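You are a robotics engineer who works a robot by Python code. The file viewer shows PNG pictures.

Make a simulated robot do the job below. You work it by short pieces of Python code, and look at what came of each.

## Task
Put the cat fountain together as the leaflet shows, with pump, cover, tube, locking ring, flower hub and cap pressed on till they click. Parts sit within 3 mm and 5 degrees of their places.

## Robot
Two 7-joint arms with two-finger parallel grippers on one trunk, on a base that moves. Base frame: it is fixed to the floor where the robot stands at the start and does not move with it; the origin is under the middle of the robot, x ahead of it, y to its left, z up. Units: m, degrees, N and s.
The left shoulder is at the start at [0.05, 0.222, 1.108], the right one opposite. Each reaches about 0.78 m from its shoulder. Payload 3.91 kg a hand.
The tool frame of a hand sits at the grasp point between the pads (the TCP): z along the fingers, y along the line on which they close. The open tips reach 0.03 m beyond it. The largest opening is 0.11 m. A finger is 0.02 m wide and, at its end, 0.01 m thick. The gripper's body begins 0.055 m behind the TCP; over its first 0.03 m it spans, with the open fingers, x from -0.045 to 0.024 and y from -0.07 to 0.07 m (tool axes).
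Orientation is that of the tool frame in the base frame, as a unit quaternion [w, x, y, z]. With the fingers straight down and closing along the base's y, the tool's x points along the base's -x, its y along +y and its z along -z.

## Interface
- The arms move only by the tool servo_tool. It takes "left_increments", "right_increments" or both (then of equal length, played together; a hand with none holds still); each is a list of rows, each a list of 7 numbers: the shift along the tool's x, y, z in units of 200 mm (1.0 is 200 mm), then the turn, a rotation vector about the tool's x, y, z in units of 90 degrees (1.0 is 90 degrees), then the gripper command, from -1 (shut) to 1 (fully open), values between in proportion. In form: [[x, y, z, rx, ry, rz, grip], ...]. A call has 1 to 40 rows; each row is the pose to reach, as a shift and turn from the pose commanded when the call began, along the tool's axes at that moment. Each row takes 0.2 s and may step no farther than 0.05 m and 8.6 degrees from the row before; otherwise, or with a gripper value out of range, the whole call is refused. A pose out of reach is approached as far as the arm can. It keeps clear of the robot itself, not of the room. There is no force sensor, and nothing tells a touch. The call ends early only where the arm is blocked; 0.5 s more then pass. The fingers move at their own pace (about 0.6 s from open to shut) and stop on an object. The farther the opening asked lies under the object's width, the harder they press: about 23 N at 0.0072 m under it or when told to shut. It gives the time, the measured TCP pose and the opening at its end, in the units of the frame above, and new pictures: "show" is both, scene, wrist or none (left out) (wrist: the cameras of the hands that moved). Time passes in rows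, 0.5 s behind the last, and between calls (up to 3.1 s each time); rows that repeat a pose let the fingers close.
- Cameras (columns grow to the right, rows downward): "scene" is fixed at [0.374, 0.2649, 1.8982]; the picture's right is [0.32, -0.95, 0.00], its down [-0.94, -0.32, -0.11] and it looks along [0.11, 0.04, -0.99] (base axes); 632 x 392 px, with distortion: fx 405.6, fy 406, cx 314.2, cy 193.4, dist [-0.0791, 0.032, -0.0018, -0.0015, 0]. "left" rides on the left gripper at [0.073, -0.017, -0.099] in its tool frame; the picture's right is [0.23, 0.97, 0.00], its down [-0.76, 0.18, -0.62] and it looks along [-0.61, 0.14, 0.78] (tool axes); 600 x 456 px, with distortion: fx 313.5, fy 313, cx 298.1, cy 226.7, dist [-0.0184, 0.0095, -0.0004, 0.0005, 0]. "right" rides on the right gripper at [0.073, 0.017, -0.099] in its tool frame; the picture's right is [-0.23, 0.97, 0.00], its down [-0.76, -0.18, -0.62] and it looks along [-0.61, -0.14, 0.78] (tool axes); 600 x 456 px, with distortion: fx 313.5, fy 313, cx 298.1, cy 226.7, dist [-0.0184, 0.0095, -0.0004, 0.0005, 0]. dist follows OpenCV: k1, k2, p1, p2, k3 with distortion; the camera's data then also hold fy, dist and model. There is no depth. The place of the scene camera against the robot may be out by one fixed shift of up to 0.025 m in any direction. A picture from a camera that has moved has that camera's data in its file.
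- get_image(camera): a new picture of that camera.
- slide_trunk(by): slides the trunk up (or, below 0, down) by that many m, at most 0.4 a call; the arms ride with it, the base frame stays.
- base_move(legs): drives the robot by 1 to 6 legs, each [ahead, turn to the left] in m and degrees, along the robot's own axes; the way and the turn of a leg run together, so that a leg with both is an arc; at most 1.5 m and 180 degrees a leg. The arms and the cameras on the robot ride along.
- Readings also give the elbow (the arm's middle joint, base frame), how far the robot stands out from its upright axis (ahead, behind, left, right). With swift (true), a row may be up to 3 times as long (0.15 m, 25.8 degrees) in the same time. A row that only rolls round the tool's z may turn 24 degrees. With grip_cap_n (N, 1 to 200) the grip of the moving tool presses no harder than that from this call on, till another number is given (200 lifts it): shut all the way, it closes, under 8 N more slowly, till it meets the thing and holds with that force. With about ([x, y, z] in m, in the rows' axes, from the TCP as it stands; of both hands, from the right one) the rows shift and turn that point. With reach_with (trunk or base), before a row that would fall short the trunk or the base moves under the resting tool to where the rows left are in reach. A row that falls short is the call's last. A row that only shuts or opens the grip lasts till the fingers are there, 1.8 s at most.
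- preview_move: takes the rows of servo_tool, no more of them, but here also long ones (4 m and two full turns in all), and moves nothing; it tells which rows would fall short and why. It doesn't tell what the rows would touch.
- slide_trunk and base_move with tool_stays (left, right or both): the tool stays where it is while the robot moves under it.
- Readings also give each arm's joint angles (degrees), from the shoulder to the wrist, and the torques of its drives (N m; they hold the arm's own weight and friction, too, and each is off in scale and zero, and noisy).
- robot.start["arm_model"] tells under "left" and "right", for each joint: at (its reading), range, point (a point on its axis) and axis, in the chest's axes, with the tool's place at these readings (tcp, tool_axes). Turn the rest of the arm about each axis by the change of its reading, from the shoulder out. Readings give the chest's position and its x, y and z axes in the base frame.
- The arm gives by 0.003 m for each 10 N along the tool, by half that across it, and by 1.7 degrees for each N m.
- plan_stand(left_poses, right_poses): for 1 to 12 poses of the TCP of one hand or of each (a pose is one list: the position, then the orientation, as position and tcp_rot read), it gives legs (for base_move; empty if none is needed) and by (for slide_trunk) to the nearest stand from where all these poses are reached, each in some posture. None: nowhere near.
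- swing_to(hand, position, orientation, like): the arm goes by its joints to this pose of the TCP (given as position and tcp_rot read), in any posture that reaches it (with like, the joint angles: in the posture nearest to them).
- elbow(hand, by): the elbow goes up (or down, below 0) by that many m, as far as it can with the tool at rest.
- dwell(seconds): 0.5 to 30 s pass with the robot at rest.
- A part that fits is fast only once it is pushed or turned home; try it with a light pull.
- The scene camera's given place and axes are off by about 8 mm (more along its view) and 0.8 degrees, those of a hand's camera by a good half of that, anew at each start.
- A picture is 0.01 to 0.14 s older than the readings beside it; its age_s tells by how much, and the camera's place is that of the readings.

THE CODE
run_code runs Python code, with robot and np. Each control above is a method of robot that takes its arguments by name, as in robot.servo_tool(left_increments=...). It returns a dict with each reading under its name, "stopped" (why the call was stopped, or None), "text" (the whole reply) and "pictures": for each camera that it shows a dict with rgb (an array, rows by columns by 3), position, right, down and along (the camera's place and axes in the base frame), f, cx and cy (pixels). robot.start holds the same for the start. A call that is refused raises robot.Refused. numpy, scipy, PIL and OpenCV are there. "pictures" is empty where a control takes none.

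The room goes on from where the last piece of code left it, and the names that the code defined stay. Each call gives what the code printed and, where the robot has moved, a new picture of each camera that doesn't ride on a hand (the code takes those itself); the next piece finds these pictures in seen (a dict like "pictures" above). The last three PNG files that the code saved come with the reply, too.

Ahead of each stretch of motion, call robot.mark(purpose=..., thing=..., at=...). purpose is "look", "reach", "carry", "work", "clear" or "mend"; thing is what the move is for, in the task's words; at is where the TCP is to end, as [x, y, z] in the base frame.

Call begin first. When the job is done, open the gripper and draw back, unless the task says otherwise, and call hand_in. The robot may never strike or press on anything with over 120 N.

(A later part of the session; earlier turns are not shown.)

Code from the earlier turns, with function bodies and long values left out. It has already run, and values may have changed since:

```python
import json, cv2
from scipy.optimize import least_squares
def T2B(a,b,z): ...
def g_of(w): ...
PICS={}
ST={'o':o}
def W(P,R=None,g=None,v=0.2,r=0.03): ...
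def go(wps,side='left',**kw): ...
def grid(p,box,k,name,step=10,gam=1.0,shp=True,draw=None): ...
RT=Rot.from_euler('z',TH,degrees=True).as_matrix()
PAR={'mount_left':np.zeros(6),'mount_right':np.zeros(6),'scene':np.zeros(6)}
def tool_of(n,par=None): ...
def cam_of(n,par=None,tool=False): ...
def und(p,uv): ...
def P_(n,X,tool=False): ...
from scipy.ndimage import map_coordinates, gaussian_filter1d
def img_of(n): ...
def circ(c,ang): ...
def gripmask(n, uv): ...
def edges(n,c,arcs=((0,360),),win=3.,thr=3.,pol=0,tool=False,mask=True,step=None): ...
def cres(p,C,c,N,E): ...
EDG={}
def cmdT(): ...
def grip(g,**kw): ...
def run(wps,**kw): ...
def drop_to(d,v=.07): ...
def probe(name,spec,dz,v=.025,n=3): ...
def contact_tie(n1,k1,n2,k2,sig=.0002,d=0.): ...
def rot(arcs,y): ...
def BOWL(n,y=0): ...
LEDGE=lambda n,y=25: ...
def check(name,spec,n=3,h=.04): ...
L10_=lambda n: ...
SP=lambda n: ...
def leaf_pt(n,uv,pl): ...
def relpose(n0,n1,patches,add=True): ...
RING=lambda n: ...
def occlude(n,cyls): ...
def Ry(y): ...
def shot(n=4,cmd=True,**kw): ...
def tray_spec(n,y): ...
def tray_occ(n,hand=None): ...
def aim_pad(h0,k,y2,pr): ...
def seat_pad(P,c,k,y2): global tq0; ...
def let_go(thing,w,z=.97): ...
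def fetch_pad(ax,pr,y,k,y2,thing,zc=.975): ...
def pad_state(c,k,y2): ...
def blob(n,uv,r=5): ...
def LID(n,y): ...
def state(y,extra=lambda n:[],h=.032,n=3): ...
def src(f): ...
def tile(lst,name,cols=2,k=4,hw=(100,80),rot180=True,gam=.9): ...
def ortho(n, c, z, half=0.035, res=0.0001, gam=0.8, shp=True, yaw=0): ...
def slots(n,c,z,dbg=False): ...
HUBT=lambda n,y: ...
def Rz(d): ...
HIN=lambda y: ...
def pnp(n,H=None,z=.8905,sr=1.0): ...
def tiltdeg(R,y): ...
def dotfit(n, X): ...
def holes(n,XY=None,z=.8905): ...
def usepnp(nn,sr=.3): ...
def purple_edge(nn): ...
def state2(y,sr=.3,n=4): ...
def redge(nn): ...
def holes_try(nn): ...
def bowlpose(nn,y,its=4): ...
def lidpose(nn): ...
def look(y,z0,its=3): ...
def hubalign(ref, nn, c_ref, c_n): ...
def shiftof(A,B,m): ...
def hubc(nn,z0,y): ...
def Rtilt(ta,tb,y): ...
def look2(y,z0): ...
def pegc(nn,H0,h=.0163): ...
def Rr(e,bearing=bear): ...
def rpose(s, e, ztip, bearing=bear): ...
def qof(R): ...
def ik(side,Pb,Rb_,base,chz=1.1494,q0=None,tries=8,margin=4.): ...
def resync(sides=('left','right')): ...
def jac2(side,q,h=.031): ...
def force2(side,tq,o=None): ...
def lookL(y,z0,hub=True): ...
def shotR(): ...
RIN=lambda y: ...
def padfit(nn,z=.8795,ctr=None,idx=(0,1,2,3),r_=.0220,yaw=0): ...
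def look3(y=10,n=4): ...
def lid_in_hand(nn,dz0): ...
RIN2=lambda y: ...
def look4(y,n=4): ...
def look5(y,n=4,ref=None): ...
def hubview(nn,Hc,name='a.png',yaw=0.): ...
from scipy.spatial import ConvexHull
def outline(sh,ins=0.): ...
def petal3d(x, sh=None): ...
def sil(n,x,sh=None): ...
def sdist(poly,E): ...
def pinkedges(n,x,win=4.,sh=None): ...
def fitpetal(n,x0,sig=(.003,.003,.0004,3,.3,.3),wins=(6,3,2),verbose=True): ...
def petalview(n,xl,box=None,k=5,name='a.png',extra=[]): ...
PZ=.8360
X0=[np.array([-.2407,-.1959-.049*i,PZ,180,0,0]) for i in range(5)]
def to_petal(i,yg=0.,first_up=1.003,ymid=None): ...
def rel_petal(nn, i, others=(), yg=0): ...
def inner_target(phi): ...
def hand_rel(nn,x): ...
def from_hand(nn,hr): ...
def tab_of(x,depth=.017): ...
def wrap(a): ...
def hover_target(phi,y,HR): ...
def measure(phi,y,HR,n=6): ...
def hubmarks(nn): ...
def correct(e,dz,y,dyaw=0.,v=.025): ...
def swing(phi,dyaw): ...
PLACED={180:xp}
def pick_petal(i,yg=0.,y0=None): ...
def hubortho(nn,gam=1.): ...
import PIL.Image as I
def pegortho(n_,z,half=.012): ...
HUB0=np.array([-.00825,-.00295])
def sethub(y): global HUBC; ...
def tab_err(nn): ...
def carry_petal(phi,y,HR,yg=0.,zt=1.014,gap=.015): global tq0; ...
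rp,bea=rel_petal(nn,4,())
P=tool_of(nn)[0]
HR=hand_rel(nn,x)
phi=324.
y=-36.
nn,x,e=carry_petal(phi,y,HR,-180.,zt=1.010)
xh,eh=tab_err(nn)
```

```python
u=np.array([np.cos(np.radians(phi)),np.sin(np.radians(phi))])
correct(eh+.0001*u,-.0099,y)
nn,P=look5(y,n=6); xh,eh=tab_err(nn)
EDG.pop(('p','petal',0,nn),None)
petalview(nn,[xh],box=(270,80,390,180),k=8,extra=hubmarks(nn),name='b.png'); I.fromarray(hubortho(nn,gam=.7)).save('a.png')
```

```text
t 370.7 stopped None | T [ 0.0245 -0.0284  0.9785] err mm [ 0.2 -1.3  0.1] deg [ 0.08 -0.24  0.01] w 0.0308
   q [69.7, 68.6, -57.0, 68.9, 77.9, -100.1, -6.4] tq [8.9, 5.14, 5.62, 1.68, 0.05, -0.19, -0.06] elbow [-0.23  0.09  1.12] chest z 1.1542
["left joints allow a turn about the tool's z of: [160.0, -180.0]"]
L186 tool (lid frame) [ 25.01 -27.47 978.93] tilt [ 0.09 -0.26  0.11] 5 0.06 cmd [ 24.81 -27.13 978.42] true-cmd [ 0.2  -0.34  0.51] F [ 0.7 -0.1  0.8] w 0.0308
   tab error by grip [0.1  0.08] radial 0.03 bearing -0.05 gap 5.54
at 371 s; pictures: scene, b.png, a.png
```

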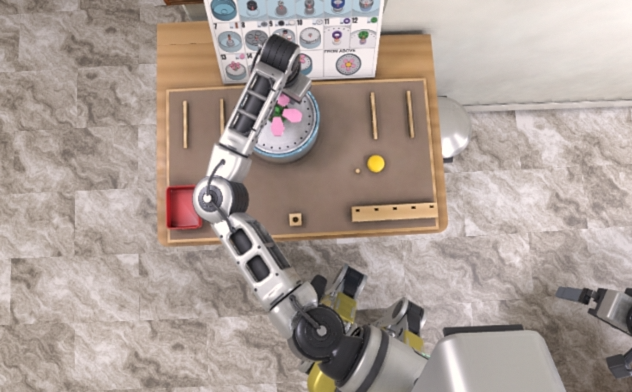

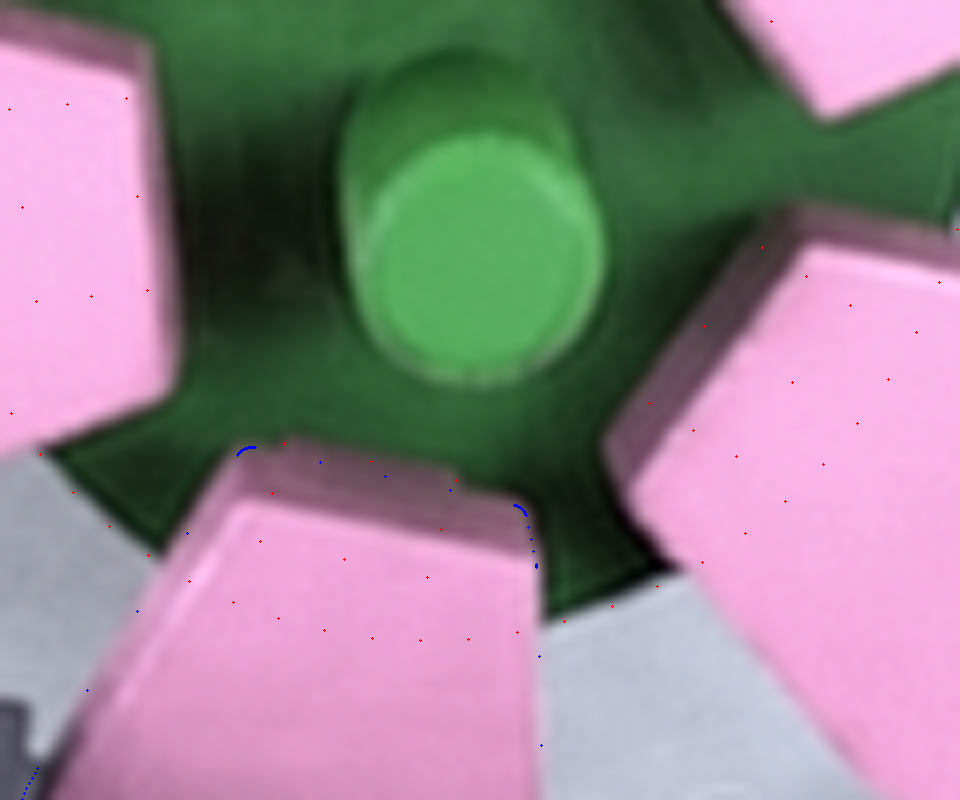

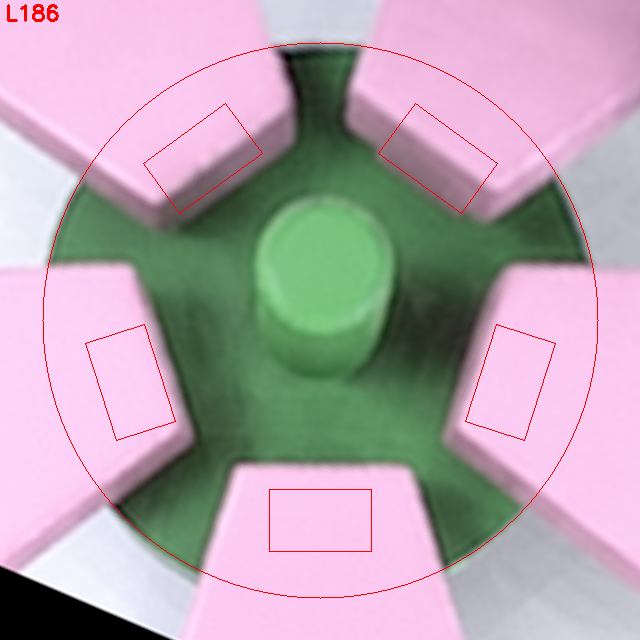

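```python
correct(np.array([.0001,.0000]),-.0053,y,v=.02)
nn,P=look5(y,n=6); xh,eh=tab_err(nn)
petalview(nn,[xh],box=(190,60,430,270),k=4,extra=hubmarks(nn),name='b.png'); I.fromarray(hubortho(nn,gam=.7)).save('a.png')
```

```text
t 371.5 stopped None | T [ 0.0252 -0.0283  0.9734] err mm [ 0.9 -1.   0.3] deg [ 0.2  -0.26 -0.1 ] w 0.0308
   q [69.1, 68.8, -57.0, 69.2, 77.9, -99.4, -6.3] tq [8.49, 4.22, 5.02, 1.2, 0.05, -0.41, -0.09] elbow [-0.23  0.1   1.12] chest z 1.1543
["left joints allow a turn about the tool's z of: [160.0, -180.0]"]
L187 tool (lid frame) [ 24.88 -27.5  974.86] tilt [-0.02 -0.22  0.01] 7 0.41 cmd [ 24.71 -27.13 973.12] true-cmd [ 0.17 -0.37  1.74] F [ 1.5 -0.5  2.3] w 0.0308
   tab error by grip [-0.04  0.01] radial -0.04 bearing -0.15 gap 1.45
at 371 s; pictures: scene, b.png, a.png
```

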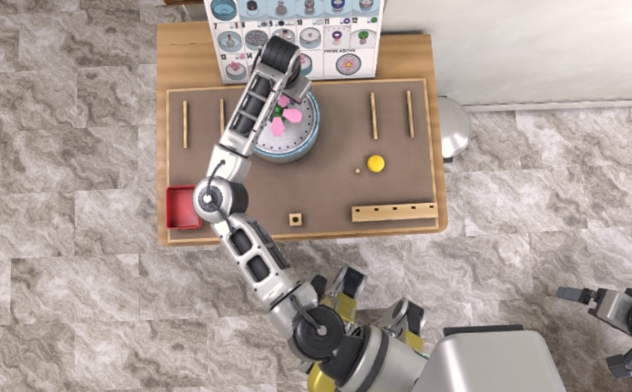

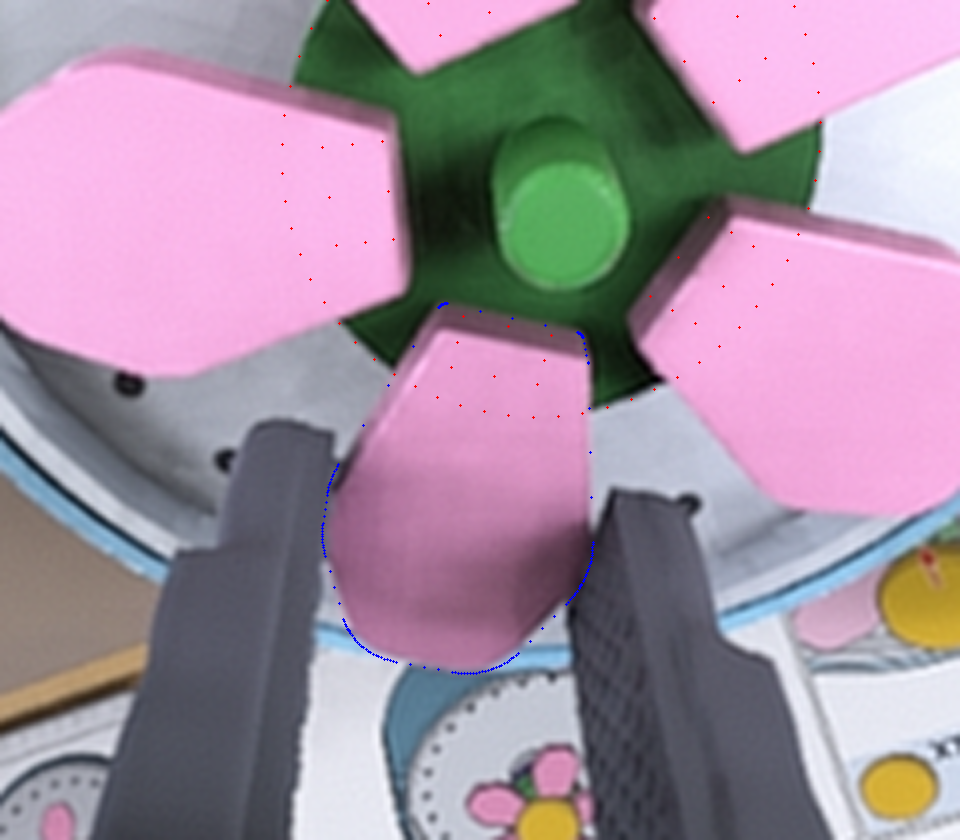

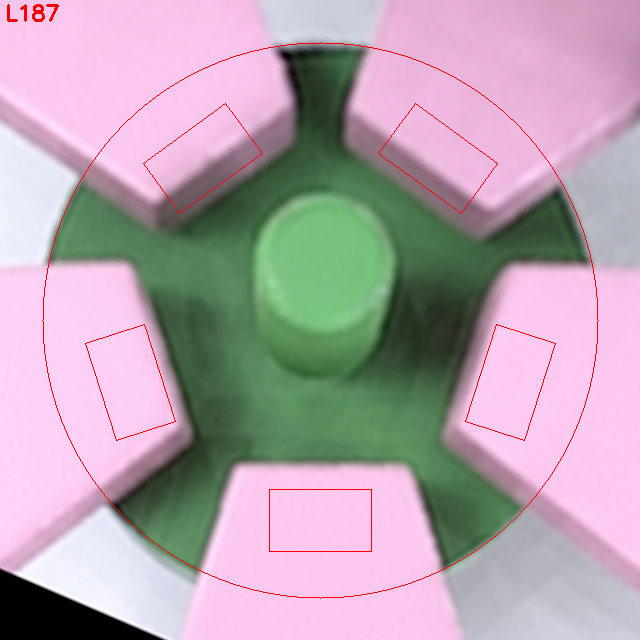

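```python
let_go('petal',.040,1.003)
nn,P=look5(y,n=6); x=fitpetal(nn,xh,sig=(.002,.002,.0005,3,4,2)); PLACED[324]=x
petalview(nn,[x],box=(150,0,480,280),k=3,name='b.png')
for k,v in PLACED.items(): print(k,np.round(v[:3]*1e3,2),np.round(v[3:],1))
print(PAR['A_cap'],PAR['cap_b'])
```

```text
t 372.1 stopped None | T [ 0.0243 -0.0278  0.9734] err mm [-0.1 -0.8  0.3] deg [ 0.08 -0.24  0.01] w 0.0401
   q [69.0, 68.7, -57.1, 69.0, 77.9, -99.4, -6.4] tq [9.01, 5.13, 5.91, 1.95, 0.1, 0.07, -0.08] elbow [-0.23  0.09  1.12] chest z 1.1542
["left joints allow a turn about the tool's z of: [160.0, -180.0]"]
L188 tool (lid frame) [ 24.62 -27.17 973.96] tilt [-0.03 -0.3   0.09] 5 0.01 cmd [ 24.71 -27.13 973.12] true-cmd [-0.09 -0.04  0.84] F [-0.2  0.7  0.5] w 0.0401
L188 petal [  4.74 -12.42 949.85] [-36.51   4.89   0.27] 84 mean -0.01 rms 0.31
180 [-22.99  -3.11 949.12] [179.7   5.1  -0.3]
252 [-13.45 -16.88 948.99] [-107.8    6.4    0.7]
108 [-12.97  11.   949.34] [106.9   6.1  -2.3]
36 [  4.09   5.54 949.52] [35.6  5.1 -0.1]
324 [  4.74 -12.42 949.85] [-36.5   4.9   0.3]
[-0.1221 -0.2539] [0.8106 0.0218]
at 372 s; pictures: scene, b.png
```

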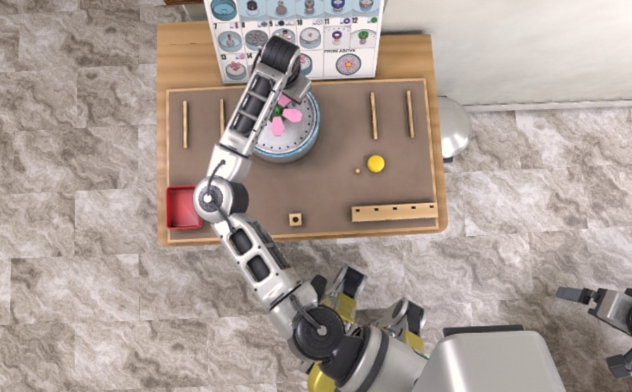

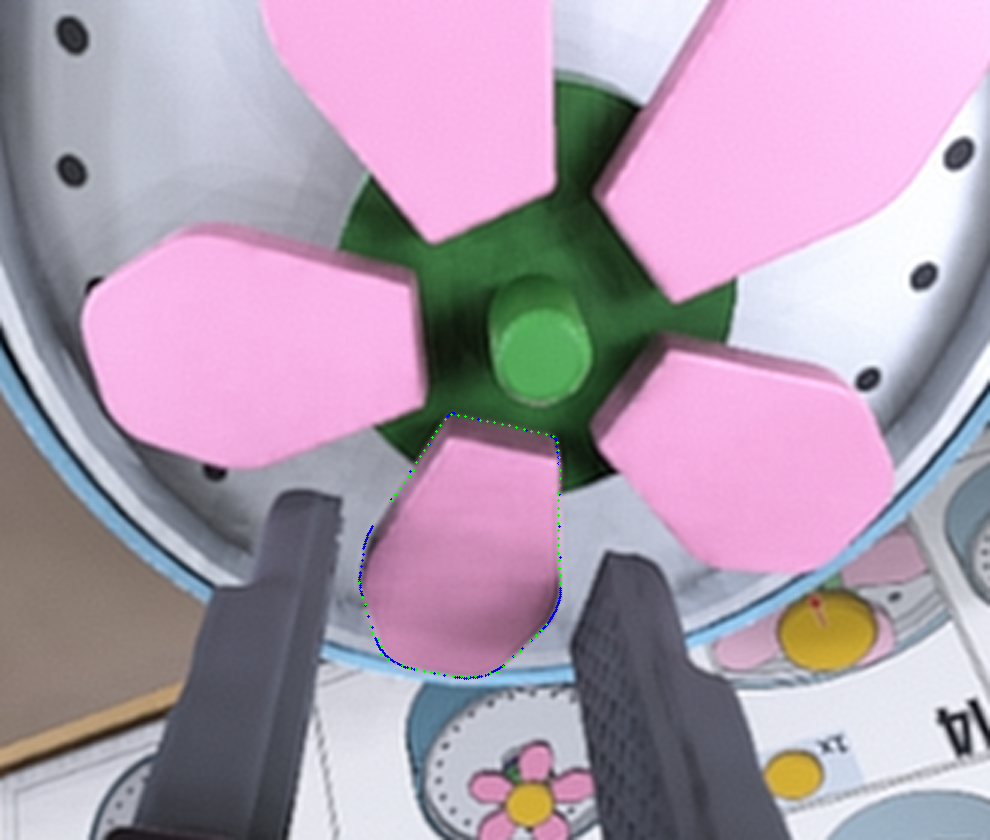

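```python
cand=[]
cc=np.r_[PAR['A_cap'],.817]
for n_ in PICS:
    if n_[0]=='S': continue
    try:
        uv=P_(n_,circ(np.r_[cc,.022],np.arange(0,360,30.)))
    except Exception as ex: continue
    C=cam_of(n_)
    if uv.min()>5 and uv[:,0].max()<595 and uv[:,1].max()<450 and not gripmask(n_,uv).any():
        c_=uv.mean(0); px=PICS[n_]['rgb'][int(c_[1]),int(c_[0])].astype(int)
        if px[0]>px[2]+60 and px[1]>px[2]+40:
            d=cc-C[0]; cand.append((np.ptp(uv[:,0]),n_,np.round(c_),round(np.degrees(np.arctan2(-d[2],np.hypot(*d[:2]))),1),round(np.linalg.norm(d),3)))
cand.sort(key=lambda t:-t[0])
for c_ in cand[:60]: print(c_)
```

```text
(np.float64(56.53342029473336), 'L25', array([272., 245.]), np.float64(47.8), np.float64(0.242))
(np.float64(39.81898032550043), 'R1', array([484.,  48.]), np.float64(61.0), np.float64(0.474))
(np.float64(35.54388348705925), 'R2', array([552.,  88.]), np.float64(50.6), np.float64(0.589))
(np.float64(28.325636412127437), 'R0', array([393., 192.]), np.float64(53.5), np.float64(0.515))
at 372 s; pictures: none, as the robot has not moved
```

```python
ims=[]
for n_,c_ in (('L25',(272,245)),('R1',(484,48)),('R2',(552,88)),('R0',(393,192))):
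    h=45 if n_=='L25' else 30
    im=PICS[n_]['rgb'][max(c_[1]-h,0):c_[1]+h,c_[0]-h:c_[0]+h]; ims.append(cv2.resize(im,(480,480),interpolation=cv2.INTER_CUBIC))
I.fromarray(np.vstack([np.hstack(ims[:2]),np.hstack(ims[2:])])).save('a.png')
ims=[]
for n_ in ('L175','L176','L177','L183','L184','L160','L171'):
    uv=P_(n_,np.array([cc])); print(n_,np.round(uv))
I.fromarray(cv2.resize(PICS['L183']['rgb'],None,fx=1.6,fy=1.6,interpolation=cv2.INTER_CUBIC)).save('b.png')
```

```text
L175 [[103. 276.]]
L176 [[103. 276.]]
L177 [[363. 325.]]
L183 [[-329. -845.]]
L184 [[ -765. -1475.]]
L160 [[167. 229.]]
L171 [[309. 318.]]
at 372 s; pictures: a.png, b.png
```

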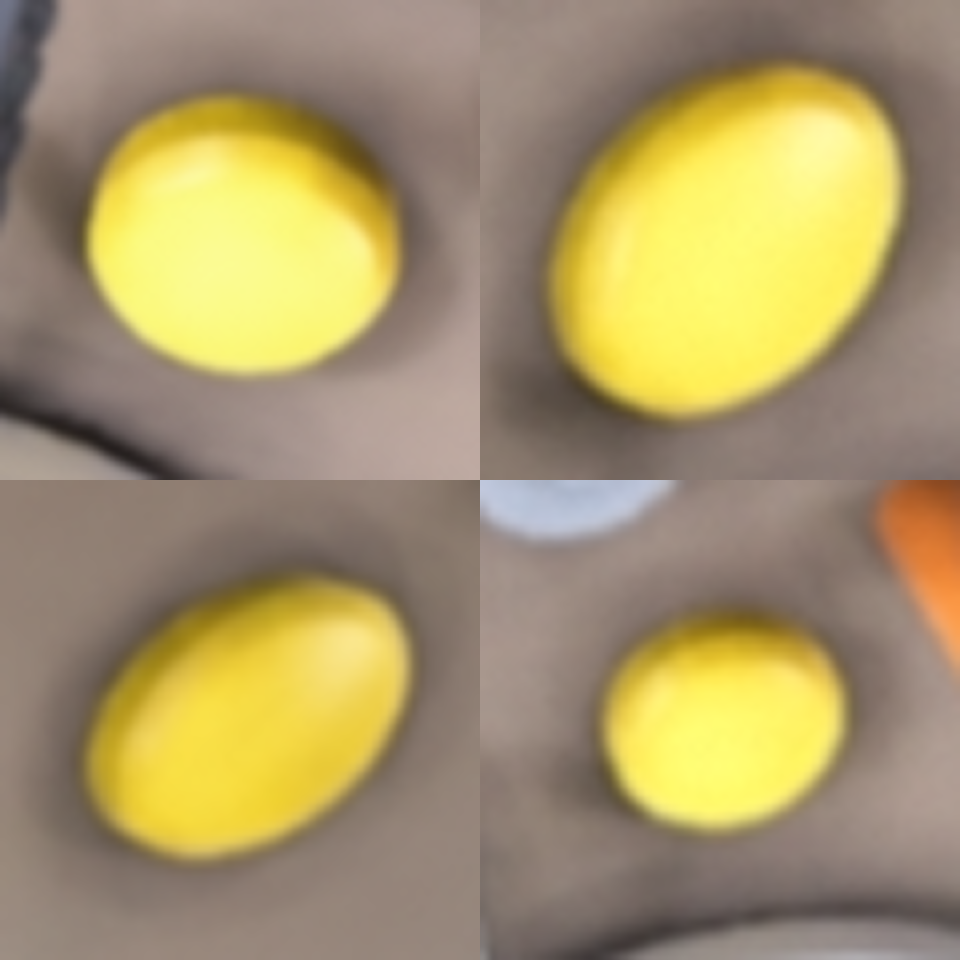

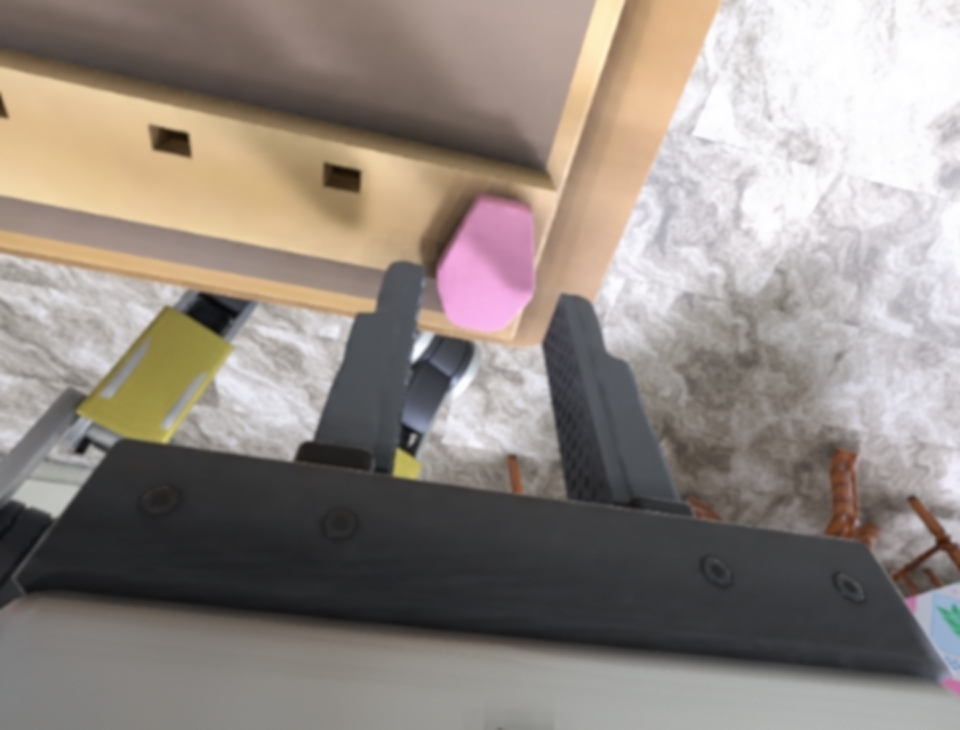

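```python
ns=['L163','L164','L168','L169','L170','L175','L176','L180','L181','L182','L185','L186','L188']
c0=np.r_[HUB0,.958,.0045]
def pegortho2(n_,c,half=.009):
    a=ortho(n_,c,c[2],half=half,res=.00006,gam=1.).astype(np.float32); N=a.shape[0]
    lo,hi=np.percentile(a[N//4:3*N//4,N//4:3*N//4],[1,99.5]); a=np.clip((a-a.mean((0,1)))*1.8+140,0,255).astype(np.uint8).copy()
    for an in range(0,360,10): cv2.circle(a,(int(N/2+c[3]/.00006*np.cos(np.radians(an))),int(N/2+c[3]/.00006*np.sin(np.radians(an)))),1,(255,0,0),-1)
    cv2.putText(a,n_,(5,20),0,.6,(255,0,0),2); return a
ims=[pegortho2(n_,c0) for n_ in ns[:12]]
I.fromarray(np.vstack([np.hstack(ims[i:i+4]) for i in (0,4,8)])).save('a.png')
```

```text
at 372 s; pictures: a.png
```

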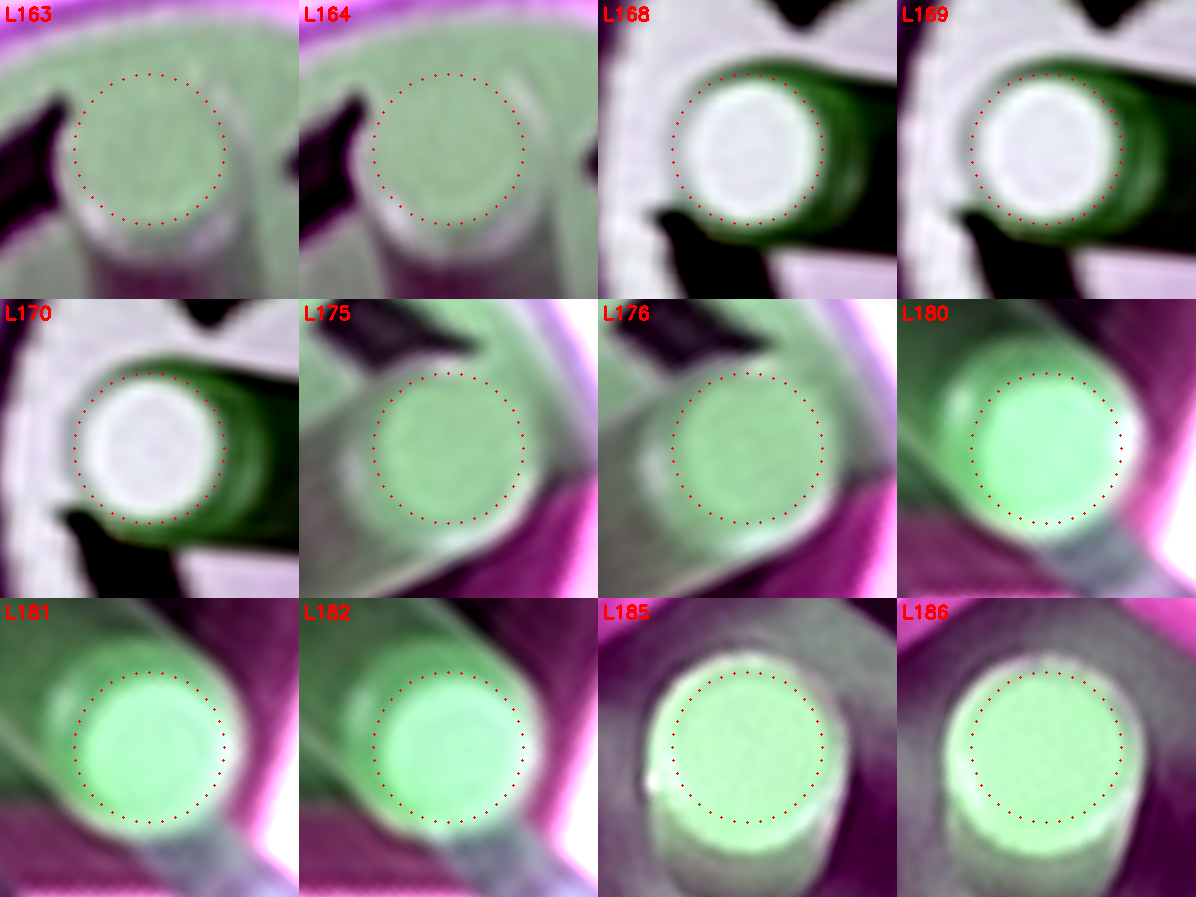

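```python
HUB0=np.array([-.00825,-.00303]); PEGZ=.958
y=-36.; c=cmdT(); g=np.array(PAR['A_cap'])
robot.mark(purpose='reach',thing='cap',at=list(map(float,T2B(*g,.843))))
m=c[:2]*.35+g*.65
run([W(T2B(c[0],c[1],1.005),None,None,v=.15,r=.014),W(T2B(*m,.985),Ry(y),g_of(.058),v=.2,r=.06),W(T2B(*g,.90),Ry(y),v=.18,r=.022),W(T2B(*g,.866),Ry(y),v=.1)])
nn=shot(6,cmd=False); print(nn,np.round(tool_of(nn)[0]*1e3,2))
cb=np.r_[g,.811,.022]
grid(PICS[nn],(230,100,430,280),5,'a.png',step=0,draw=[(P_(nn,circ(cb,np.arange(0,360,6.))),(255,0,0))])
```

```text
t 375.0 stopped None | T [-0.1203 -0.2536  0.8654] err mm [ 1.5  0.9 -0.6] deg [-0.01 -0.11  0.01] w 0.0581
   q [58.4, 50.6, -65.4, 98.1, 70.5, -91.9, 39.4] tq [11.16, 3.34, 6.31, 2.44, -0.01, 0.09, -0.11] elbow [-0.21  0.02  1.05] chest z 1.1508
["left joints allow a turn about the tool's z of: [210.0, -140.0]"]
L189 [-120.52 -253.67  865.48]
at 375 s; pictures: scene, a.png
```

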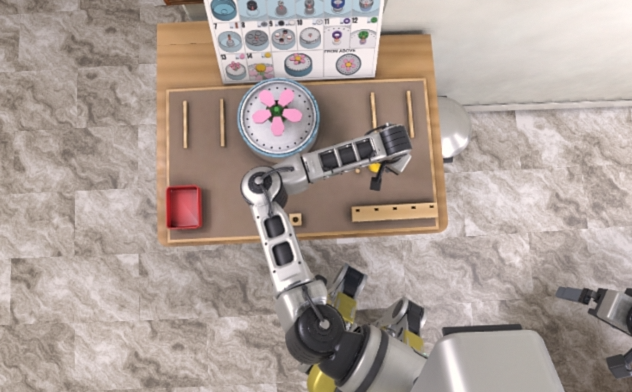

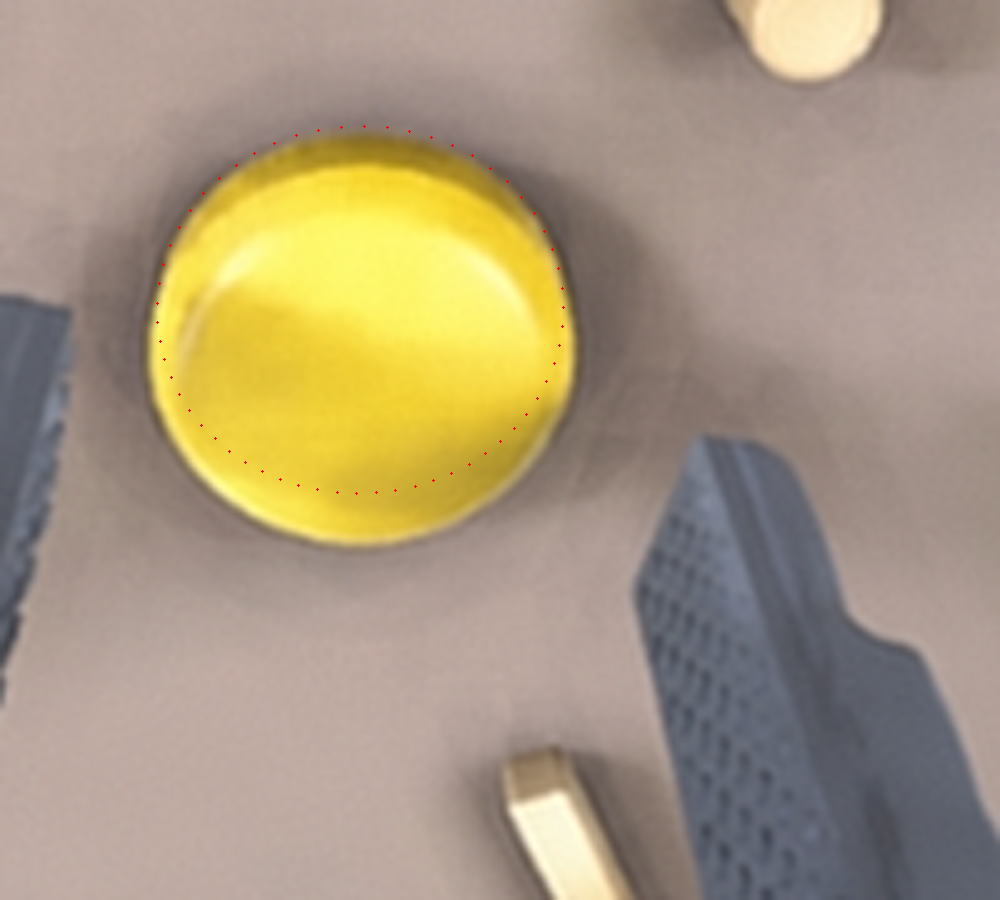

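```python
def cambear(n,c):
    C=cam_of(n); d=C[0][:2]-np.array(c[:2]); return np.degrees(np.arctan2(d[1],d[0]))
def cap3d(c,sh):
    r0,h1,r1,h2=sh; an=np.arange(0,360,4.)
    return np.vstack([circ(np.r_[c[:2],c[2]+h,r],an) for r,h in ((r0,0),(r0,h1),(r1,h2))])
def capsil(n,c,sh):
    uv=P_(n,cap3d(c,sh)); return uv[ConvexHull(uv).vertices]
def yedges(n,poly,win=4.):
    im=img_of(n); d=np.roll(poly,-1,0)-poly; ln=np.linalg.norm(d,axis=1); cum=np.r_[0,np.cumsum(ln)]; E=[]; ss=np.arange(-win-1,win+1.01,.25)
    for s in np.arange(0,cum[-1],2.5):
        k=min(np.searchsorted(cum,s,'right')-1,len(ln)-1); t=d[k]/max(ln[k],1e-9); u=poly[k]+t*(s-cum[k]); nr=np.array([t[1],-t[0]])
        if not(5<u[0]<594 and 5<u[1]<450) or gripmask(n,np.array([u,u+3*nr])).any(): continue
        pf=0
        for o_ in (-1,0,1):
            q=u+ss[:,None]*nr+o_*t; pf=pf+np.stack([map_coordinates(im[...,ch],[q[:,1],q[:,0]],order=1,mode='nearest') for ch in range(3)],1)/3
        g=gaussian_filter1d(pf,2.,axis=0,order=1,mode='nearest')*4; gp=-(g[:,0]+g[:,1]-2*g[:,2]); k=4+np.argmax(gp[4:-4])
        if gp[k]<12 or gp[k]<gp[k-1] or gp[k]<gp[k+1]: continue
        den=gp[k-1]-2*gp[k]+gp[k+1]; dk=.5*(gp[k-1]-gp[k+1])/den if den<0 else 0
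        E.append(u+(ss[k]+dk*.25)*nr)
    return np.array(E).reshape(-1,2)
def fitcap(ns,c0,sh0,sigc=(.003,.003,.001),sigs=(.0004,.002,.002,.002),wins=(5,3,2)):
    x0=np.r_[c0,sh0]; x=x0.copy(); sig=np.r_[sigc,sigs]
    for w_ in wins:
        Es=[yedges(n,capsil(n,x[:3],x[3:]),w_) for n in ns]
        E2=[edges(n,np.r_[x[:2],x[2]+x[4],x[3]],arcs=((cambear(n,x)-50,cambear(n,x)+50),),win=min(w_,2.5),pol=-1) for n in ns]
        def f(x): return np.concatenate([sdist(capsil(n,x[:3],x[3:]),E)/.3/max(1,np.sqrt(len(E)/30)) for n,E in zip(ns,Es)]+[cres(PICS[n],cam_of(n),np.r_[x[:2],x[2]+x[4],x[3]],und(PICS[n],E),E)/.3/max(1,np.sqrt(len(E)/10)) for n,E in zip(ns,E2) if len(E)>2]+[(x-x0)/sig])
        so=least_squares(f,x,loss='soft_l1',x_scale=.001); x=so.x
    for n,E,F in zip(ns,Es,E2):
        EDG[('c','cap',0,n)]=np.vstack([E,F]); r=sdist(capsil(n,x[:3],x[3:]),E); print(n,len(E),len(F),'mean',round(r.mean(),2),'rms',round(r.std(),2))
    print('cap',np.round(x*1e3,2)); return x[:3],x[3:]
def capview(n,c,sh,k=5,name='a.png',extra=[],half=(90,80)):
    m=P_(n,np.array([c+[0,0,.006]]))[0]; box=(int(m[0]-half[0]),int(m[1]-half[1]),int(m[0]+half[0]),int(m[1]+half[1]))
    dr=[(capsil(n,c,sh),(0,0,255)),(P_(n,circ(np.r_[c[:2],c[2]+sh[1],sh[0]],np.arange(0,360,6.))),(255,0,0)),(P_(n,circ(np.r_[c[:2],c[2]+sh[3],sh[2]],np.arange(0,360,6.))),(255,0,255))]
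    if ('c','cap',0,n) in EDG: dr.append((EDG[('c','cap',0,n)],(0,160,0)))
    grid(PICS[n],box,k,name,step=0,draw=dr+extra)
cc,CSH=fitcap([nn],np.r_[g+[.0008,-.0005],.811],(.022,.008,.0195,.012))
capview(nn,cc,CSH,k=7,half=(65,60)); print(np.round((cc-tool_of(nn)[0])*1e3,2))
```

```text
L189 105 24 mean 0.01 rms 0.19
cap [-121.16 -254.24  811.02   22.02    7.66   19.69   11.73]
[ -0.64  -0.57 -54.47]
at 375 s; pictures: a.png
```

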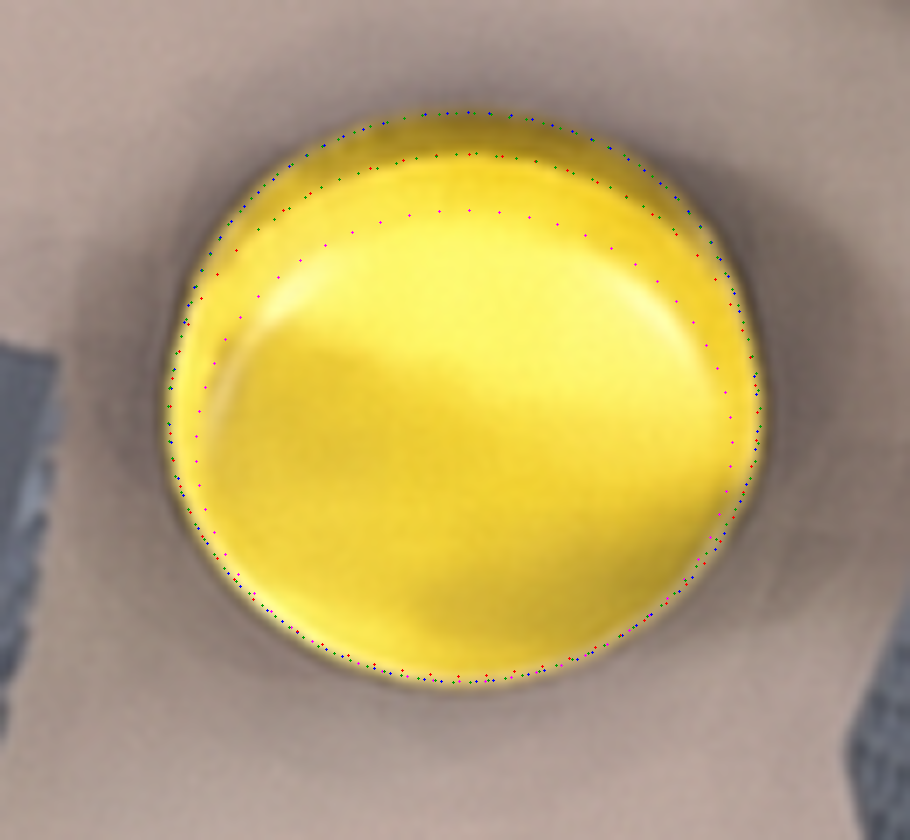

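```python
rp=cc-tool_of(nn)[0]
drop_to(np.r_[rp[:2],rp[2]+.0322],v=.06)
n0=nn; nn=shot(6,cmd=False); P=tool_of(nn)[0]
c1,sh1=fitcap([nn],cc,CSH,sigs=(.0001,.0005,.0005,.0005)); print('before grip',np.round((c1-P)*1e3,2))
capview(nn,c1,sh1,k=6,half=(85,70))
```

```text
t 376.0 stopped None | T [-0.123  -0.2544  0.8425] err mm [-0.3  0.  -1.2] deg [-0.03 -0.23  0.01] w 0.0581
   q [56.3, 49.8, -66.3, 96.6, 68.6, -89.1, 39.0] tq [10.48, 3.08, 6.16, 2.07, -0.03, 0.09, -0.08] elbow [-0.21  0.02  1.04] chest z 1.1508
["left joints allow a turn about the tool's z of: [210.0, -150.0]"]
L190 112 31 mean -0.09 rms 0.51
cap [-121.77 -253.7   810.62   21.98    7.94   19.71   12.02]
before grip [  0.5    1.01 -32.46]
at 376 s; pictures: scene, a.png
```

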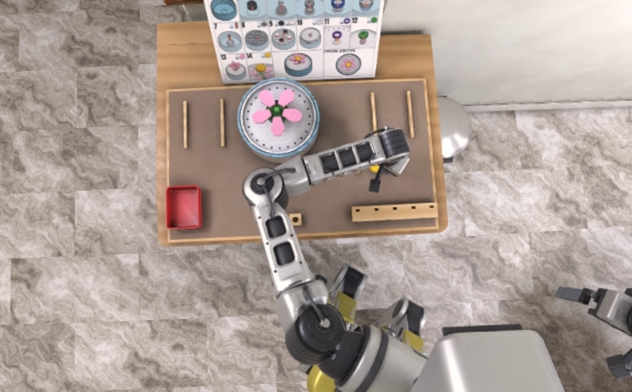

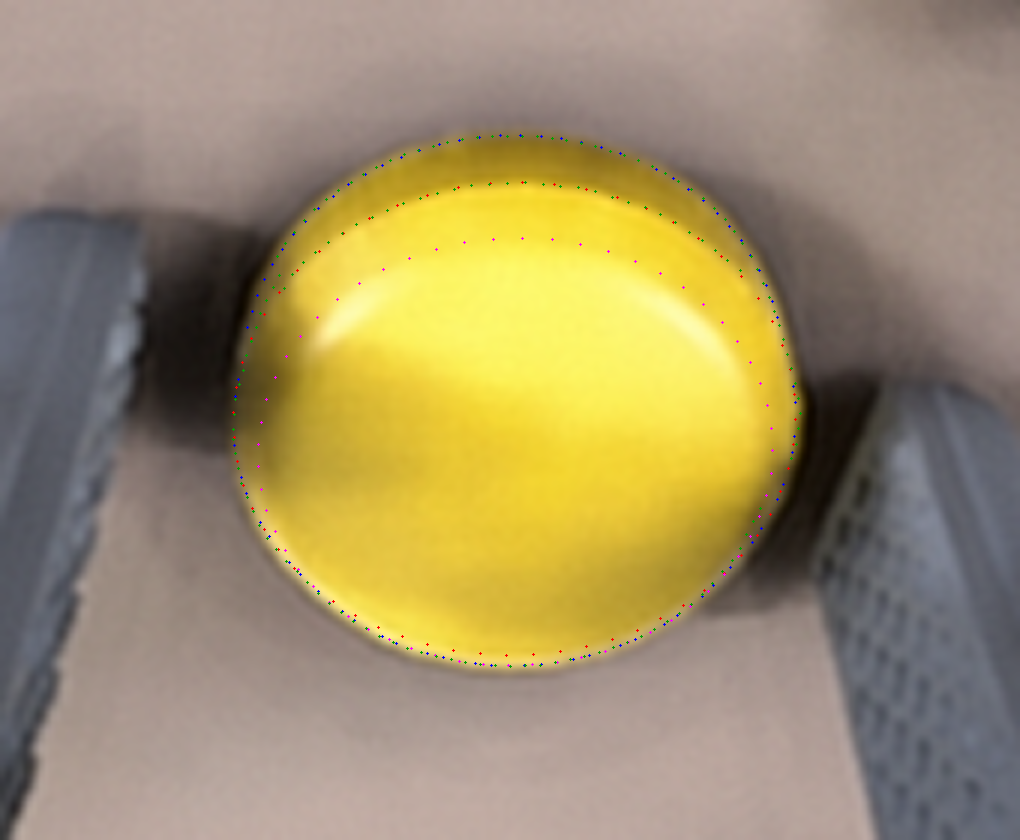

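```python
grip(-1)
n1=nn; nn=shot(6,cmd=False); P,R=tool_of(nn)
c1,sh1=fitcap([nn],np.r_[P[:2],P[2]-.0323],CSH,sigs=(.00005,.0003,.0003,.0003)); print('gripped',np.round((c1-P)*1e3,2),'tool axes',np.round(R.T@(c1-P)*1e3,2),ST['o']['left_width'])
capview(nn,c1,sh1,k=6,half=(85,70))
```

```text
t 377.0 stopped None | T [-0.1232 -0.2545  0.8423] err mm [-0.4 -0.2 -1.4] deg [ 0.45 -0.06  0.01] w 0.0424
   q [56.4, 49.5, -66.4, 96.5, 68.5, -89.6, 39.1] tq [10.58, 3.8, 6.23, 2.51, 0.05, 0.02, -0.07] elbow [-0.22  0.02  1.04] chest z 1.1508
["left joints allow a turn about the tool's z of: [210.0, -150.0]"]
L191 72 29 mean 0.01 rms 0.13
cap [-122.5  -254.61  810.38   22.02    8.09   19.81   11.99]
gripped [ -0.11   0.27 -31.66] tool axes [ 0.26  0.03 31.66] 0.0424
at 377 s; pictures: scene, a.png
```

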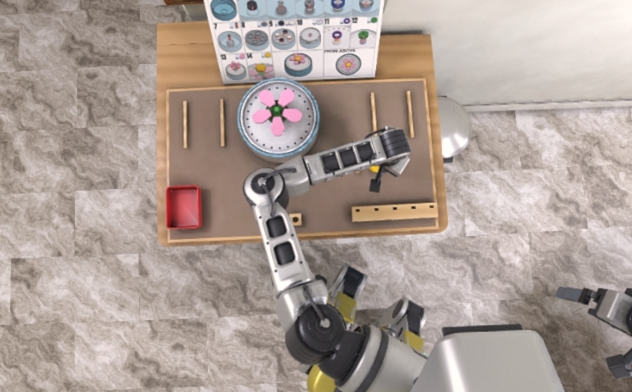

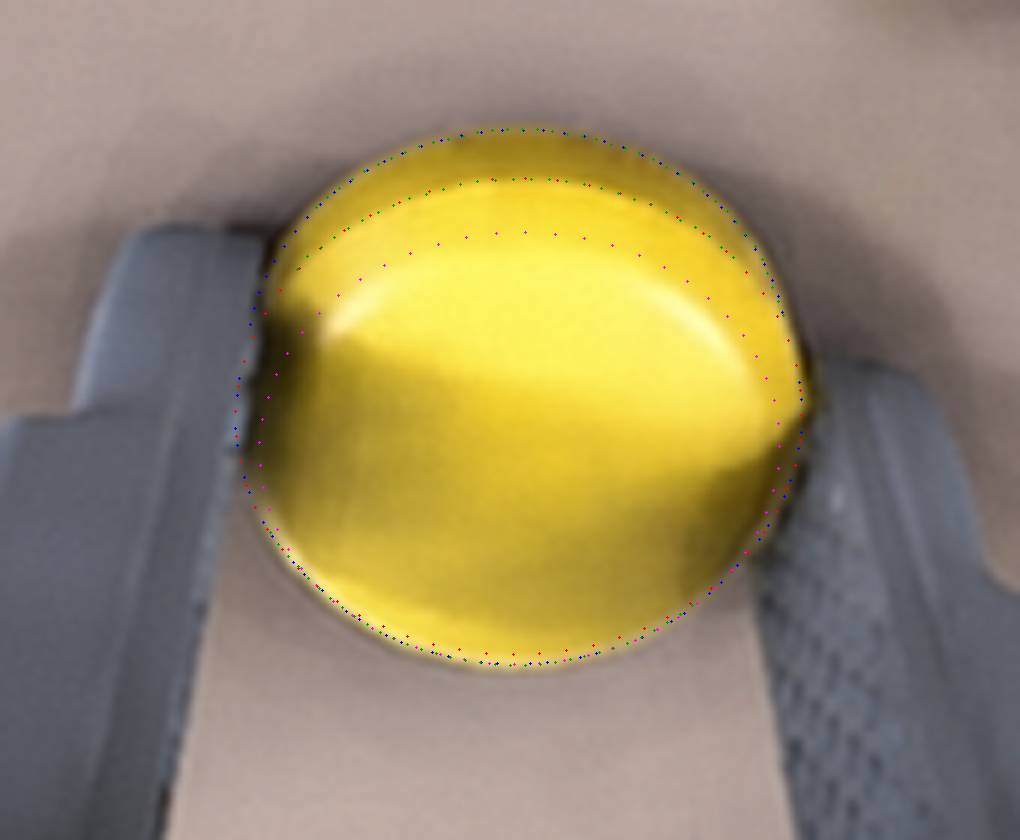

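```python
CIN=np.array([.00015,.00003,.0318]); CSH=np.array([.02202,.008,.0198,.012])
c=cmdT(); tg=HUB0-((RT.T@Ry(y))@CIN)[:2]+np.array([.0002,.0003])
robot.mark(purpose='carry',thing='cap',at=list(map(float,T2B(*tg,.9815))))
m=c[:2]*.5+tg*.5
run([W(T2B(c[0],c[1],c[2]+.05),None,v=.12,r=.025),W(T2B(*m,1.008),Ry(y),v=.2,r=.05),W(T2B(*tg,1.008),Ry(y),v=.16,r=.008),W(T2B(*tg,.9935),Ry(y),v=.05)])
tq0=np.array(ST['o']['left_joint torques'])
def capmeas(n=6,sz=.0002):
    nn,P=look5(y,n=n); P,R=tool_of(nn)
    c1,sh1=fitcap([nn],P+R@CIN,CSH,sigc=(.003,.003,sz),sigs=(.00005,.0002,.0002,.0002))
    print('   in hand',np.round(R.T@(c1-P)*1e3,2),'off the peg mm',np.round((c1[:2]-HUB0)*1e3,2),'bottom z',round(c1[2]*1e3,2)); return nn,c1
nn,c1=capmeas()
HUBC=np.r_[HUB0,.9412]
capview(nn,c1,CSH,k=4,half=(130,105),extra=[(P_(nn,circ(np.r_[HUBC,.0278],np.arange(0,360,6.))),(255,0,0))])
```

```text
t 380.5 stopped None | T [-0.0084 -0.003   0.994 ] err mm [-0.3 -0.3  0.5] deg [ 0.37  0.18 -0.1 ] w 0.0424
   q [68.9, 77.4, -57.5, 79.1, 82.7, -100.9, -3.8] tq [7.98, 4.96, 6.77, 0.83, 0.08, 0.03, -0.05] elbow [-0.26  0.13  1.14] chest z 1.1512
["left joints allow a turn about the tool's z of: [160.0, -170.0]"]
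L192 tool (lid frame) [ -7.26  -2.8  994.16] tilt [ 0.53 -0.12  0.07] 11 0.05 cmd [ -7.95  -2.84 993.5 ] true-cmd [0.69 0.04 0.66] F [0. 0. 0.] w 0.0424
L192 72 29 mean 0.02 rms 0.27
cap [ -7.7   -2.21 962.24  21.84   8.85  19.85  12.1 ]
   in hand [ 0.58 -0.07 31.92] off the peg mm [0.55 0.82] bottom z 962.24
at 380 s; pictures: scene, a.png
```

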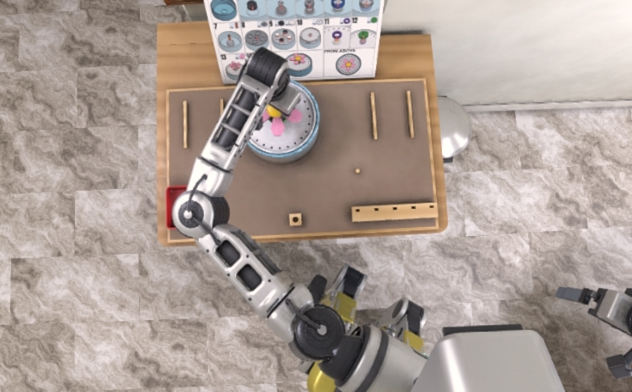

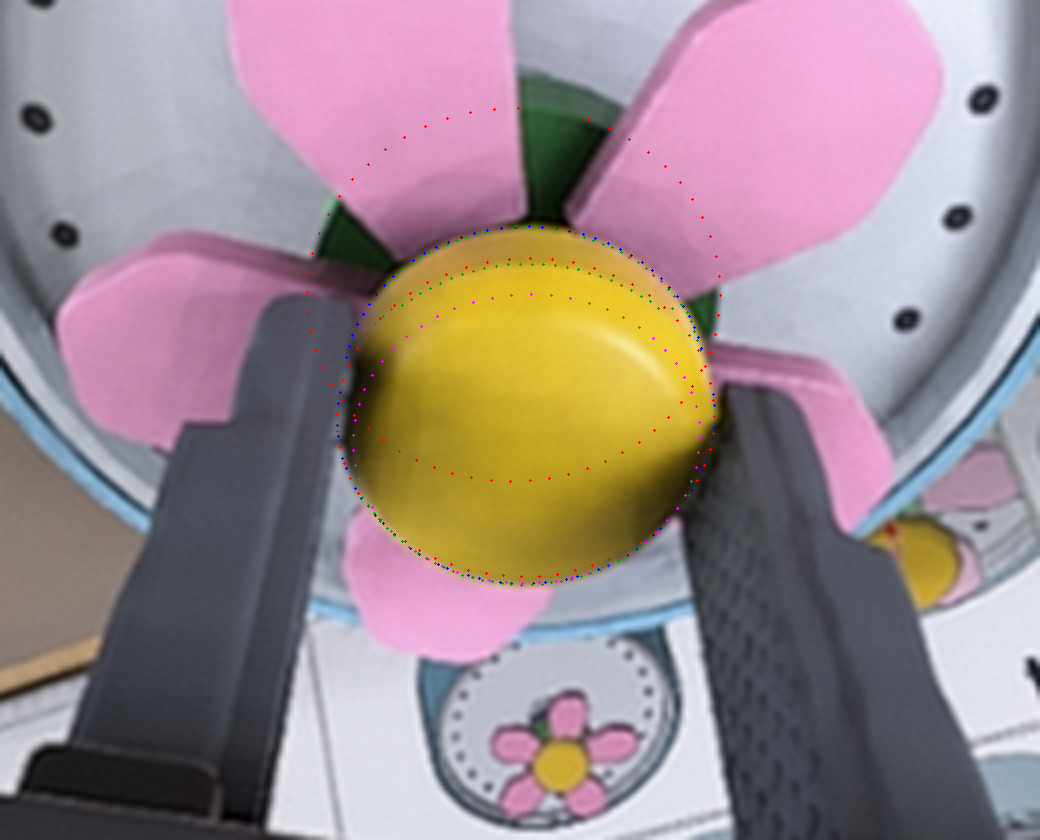

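```python
def fitcap2(n,c0,sig=(.003,.003,.0002),wins=(4,2.5)):
    x=np.array(c0,float); x0=x.copy()
    for w_ in wins:
        E=yedges(n,capsil(n,x,CSH),w_)
        so=least_squares(lambda x:np.r_[sdist(capsil(n,x,CSH),E)/.3/max(1,np.sqrt(len(E)/30)),(x-x0)/np.array(sig)],x,loss='soft_l1',x_scale=.001); x=so.x
    EDG[('c','cap',0,n)]=E; r=sdist(capsil(n,x,CSH),E); P,R=tool_of(n)
    print(n,len(E),'mean',round(r.mean(),2),'rms',round(r.std(),2),'in hand',np.round(R.T@(x-P)*1e3,2),'off the peg',np.round((x[:2]-HUB0)*1e3,2),'z',round(x[2]*1e3,2)); return x
for n_ in ('L191','L192'):
    P,R=tool_of(n_); c1=fitcap2(n_,P+R@CIN)
print('by grip',np.round(((P+R@CIN)[:2]-HUB0)*1e3,2))
I.fromarray(hubortho(nn,gam=.8)).save('a.png')
```

```text
L191 72 mean 0.02 rms 0.12 in hand [ 0.26  0.02 31.68] off the peg [-114.25 -251.59] z 810.36
L192 73 mean -0.02 rms 0.24 in hand [ 0.41 -0.08 31.93] off the peg [0.68 0.71] z 962.23
by grip [0.95 0.64]
at 380 s; pictures: a.png
```

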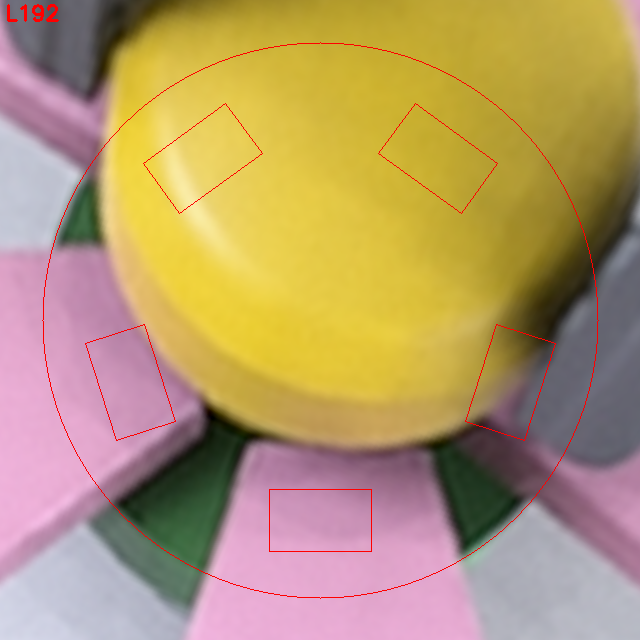

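```python
c=cmdT(); Rc=Rtilt(-.35,.1,y); t2=c[:2]-np.array([.00078,.00048])
go([W(T2B(*t2,c[2]-.0015),Rc,v=.02,r=.0008),W(T2B(*t2,c[2]-.0068),Rc,v=.02)])
nn,P=look5(y,n=6); P,R=tool_of(nn); c1=fitcap2(nn,P+R@CIN); print('by grip',np.round(((P+R@CIN)[:2]-HUB0)*1e3,2))
capview(nn,c1,CSH,k=4,half=(130,105),extra=[(P_(nn,circ(np.r_[HUBC,.0275],np.arange(0,360,6.))),(255,0,0))])
```

```text
t 381.3 stopped None | T [-0.0086 -0.0039  0.9871] err mm [ 0.3 -0.5  0.4] deg [ 0.45 -0.21  0.01] w 0.0424
   q [67.8, 77.8, -57.7, 79.5, 83.5, -99.3, -3.6] tq [7.79, 4.95, 6.08, 1.3, 0.06, 0.04, -0.05] elbow [-0.26  0.13  1.13] chest z 1.1512
["left joints allow a turn about the tool's z of: [160.0, -170.0]"]
L193 tool (lid frame) [ -8.32  -3.59 987.29] tilt [-0.02 -0.18  0.12] 11 0.05 cmd [ -8.73  -3.32 986.7 ] true-cmd [ 0.4  -0.27  0.59] F [0.  0.1 1.2] w 0.0424
L193 73 mean -0.01 rms 0.23 in hand [ 0.37 -0.03 31.95] off the peg [-0.29 -0.38] z 955.35
by grip [-0.08 -0.46]
at 381 s; pictures: scene, a.png
```

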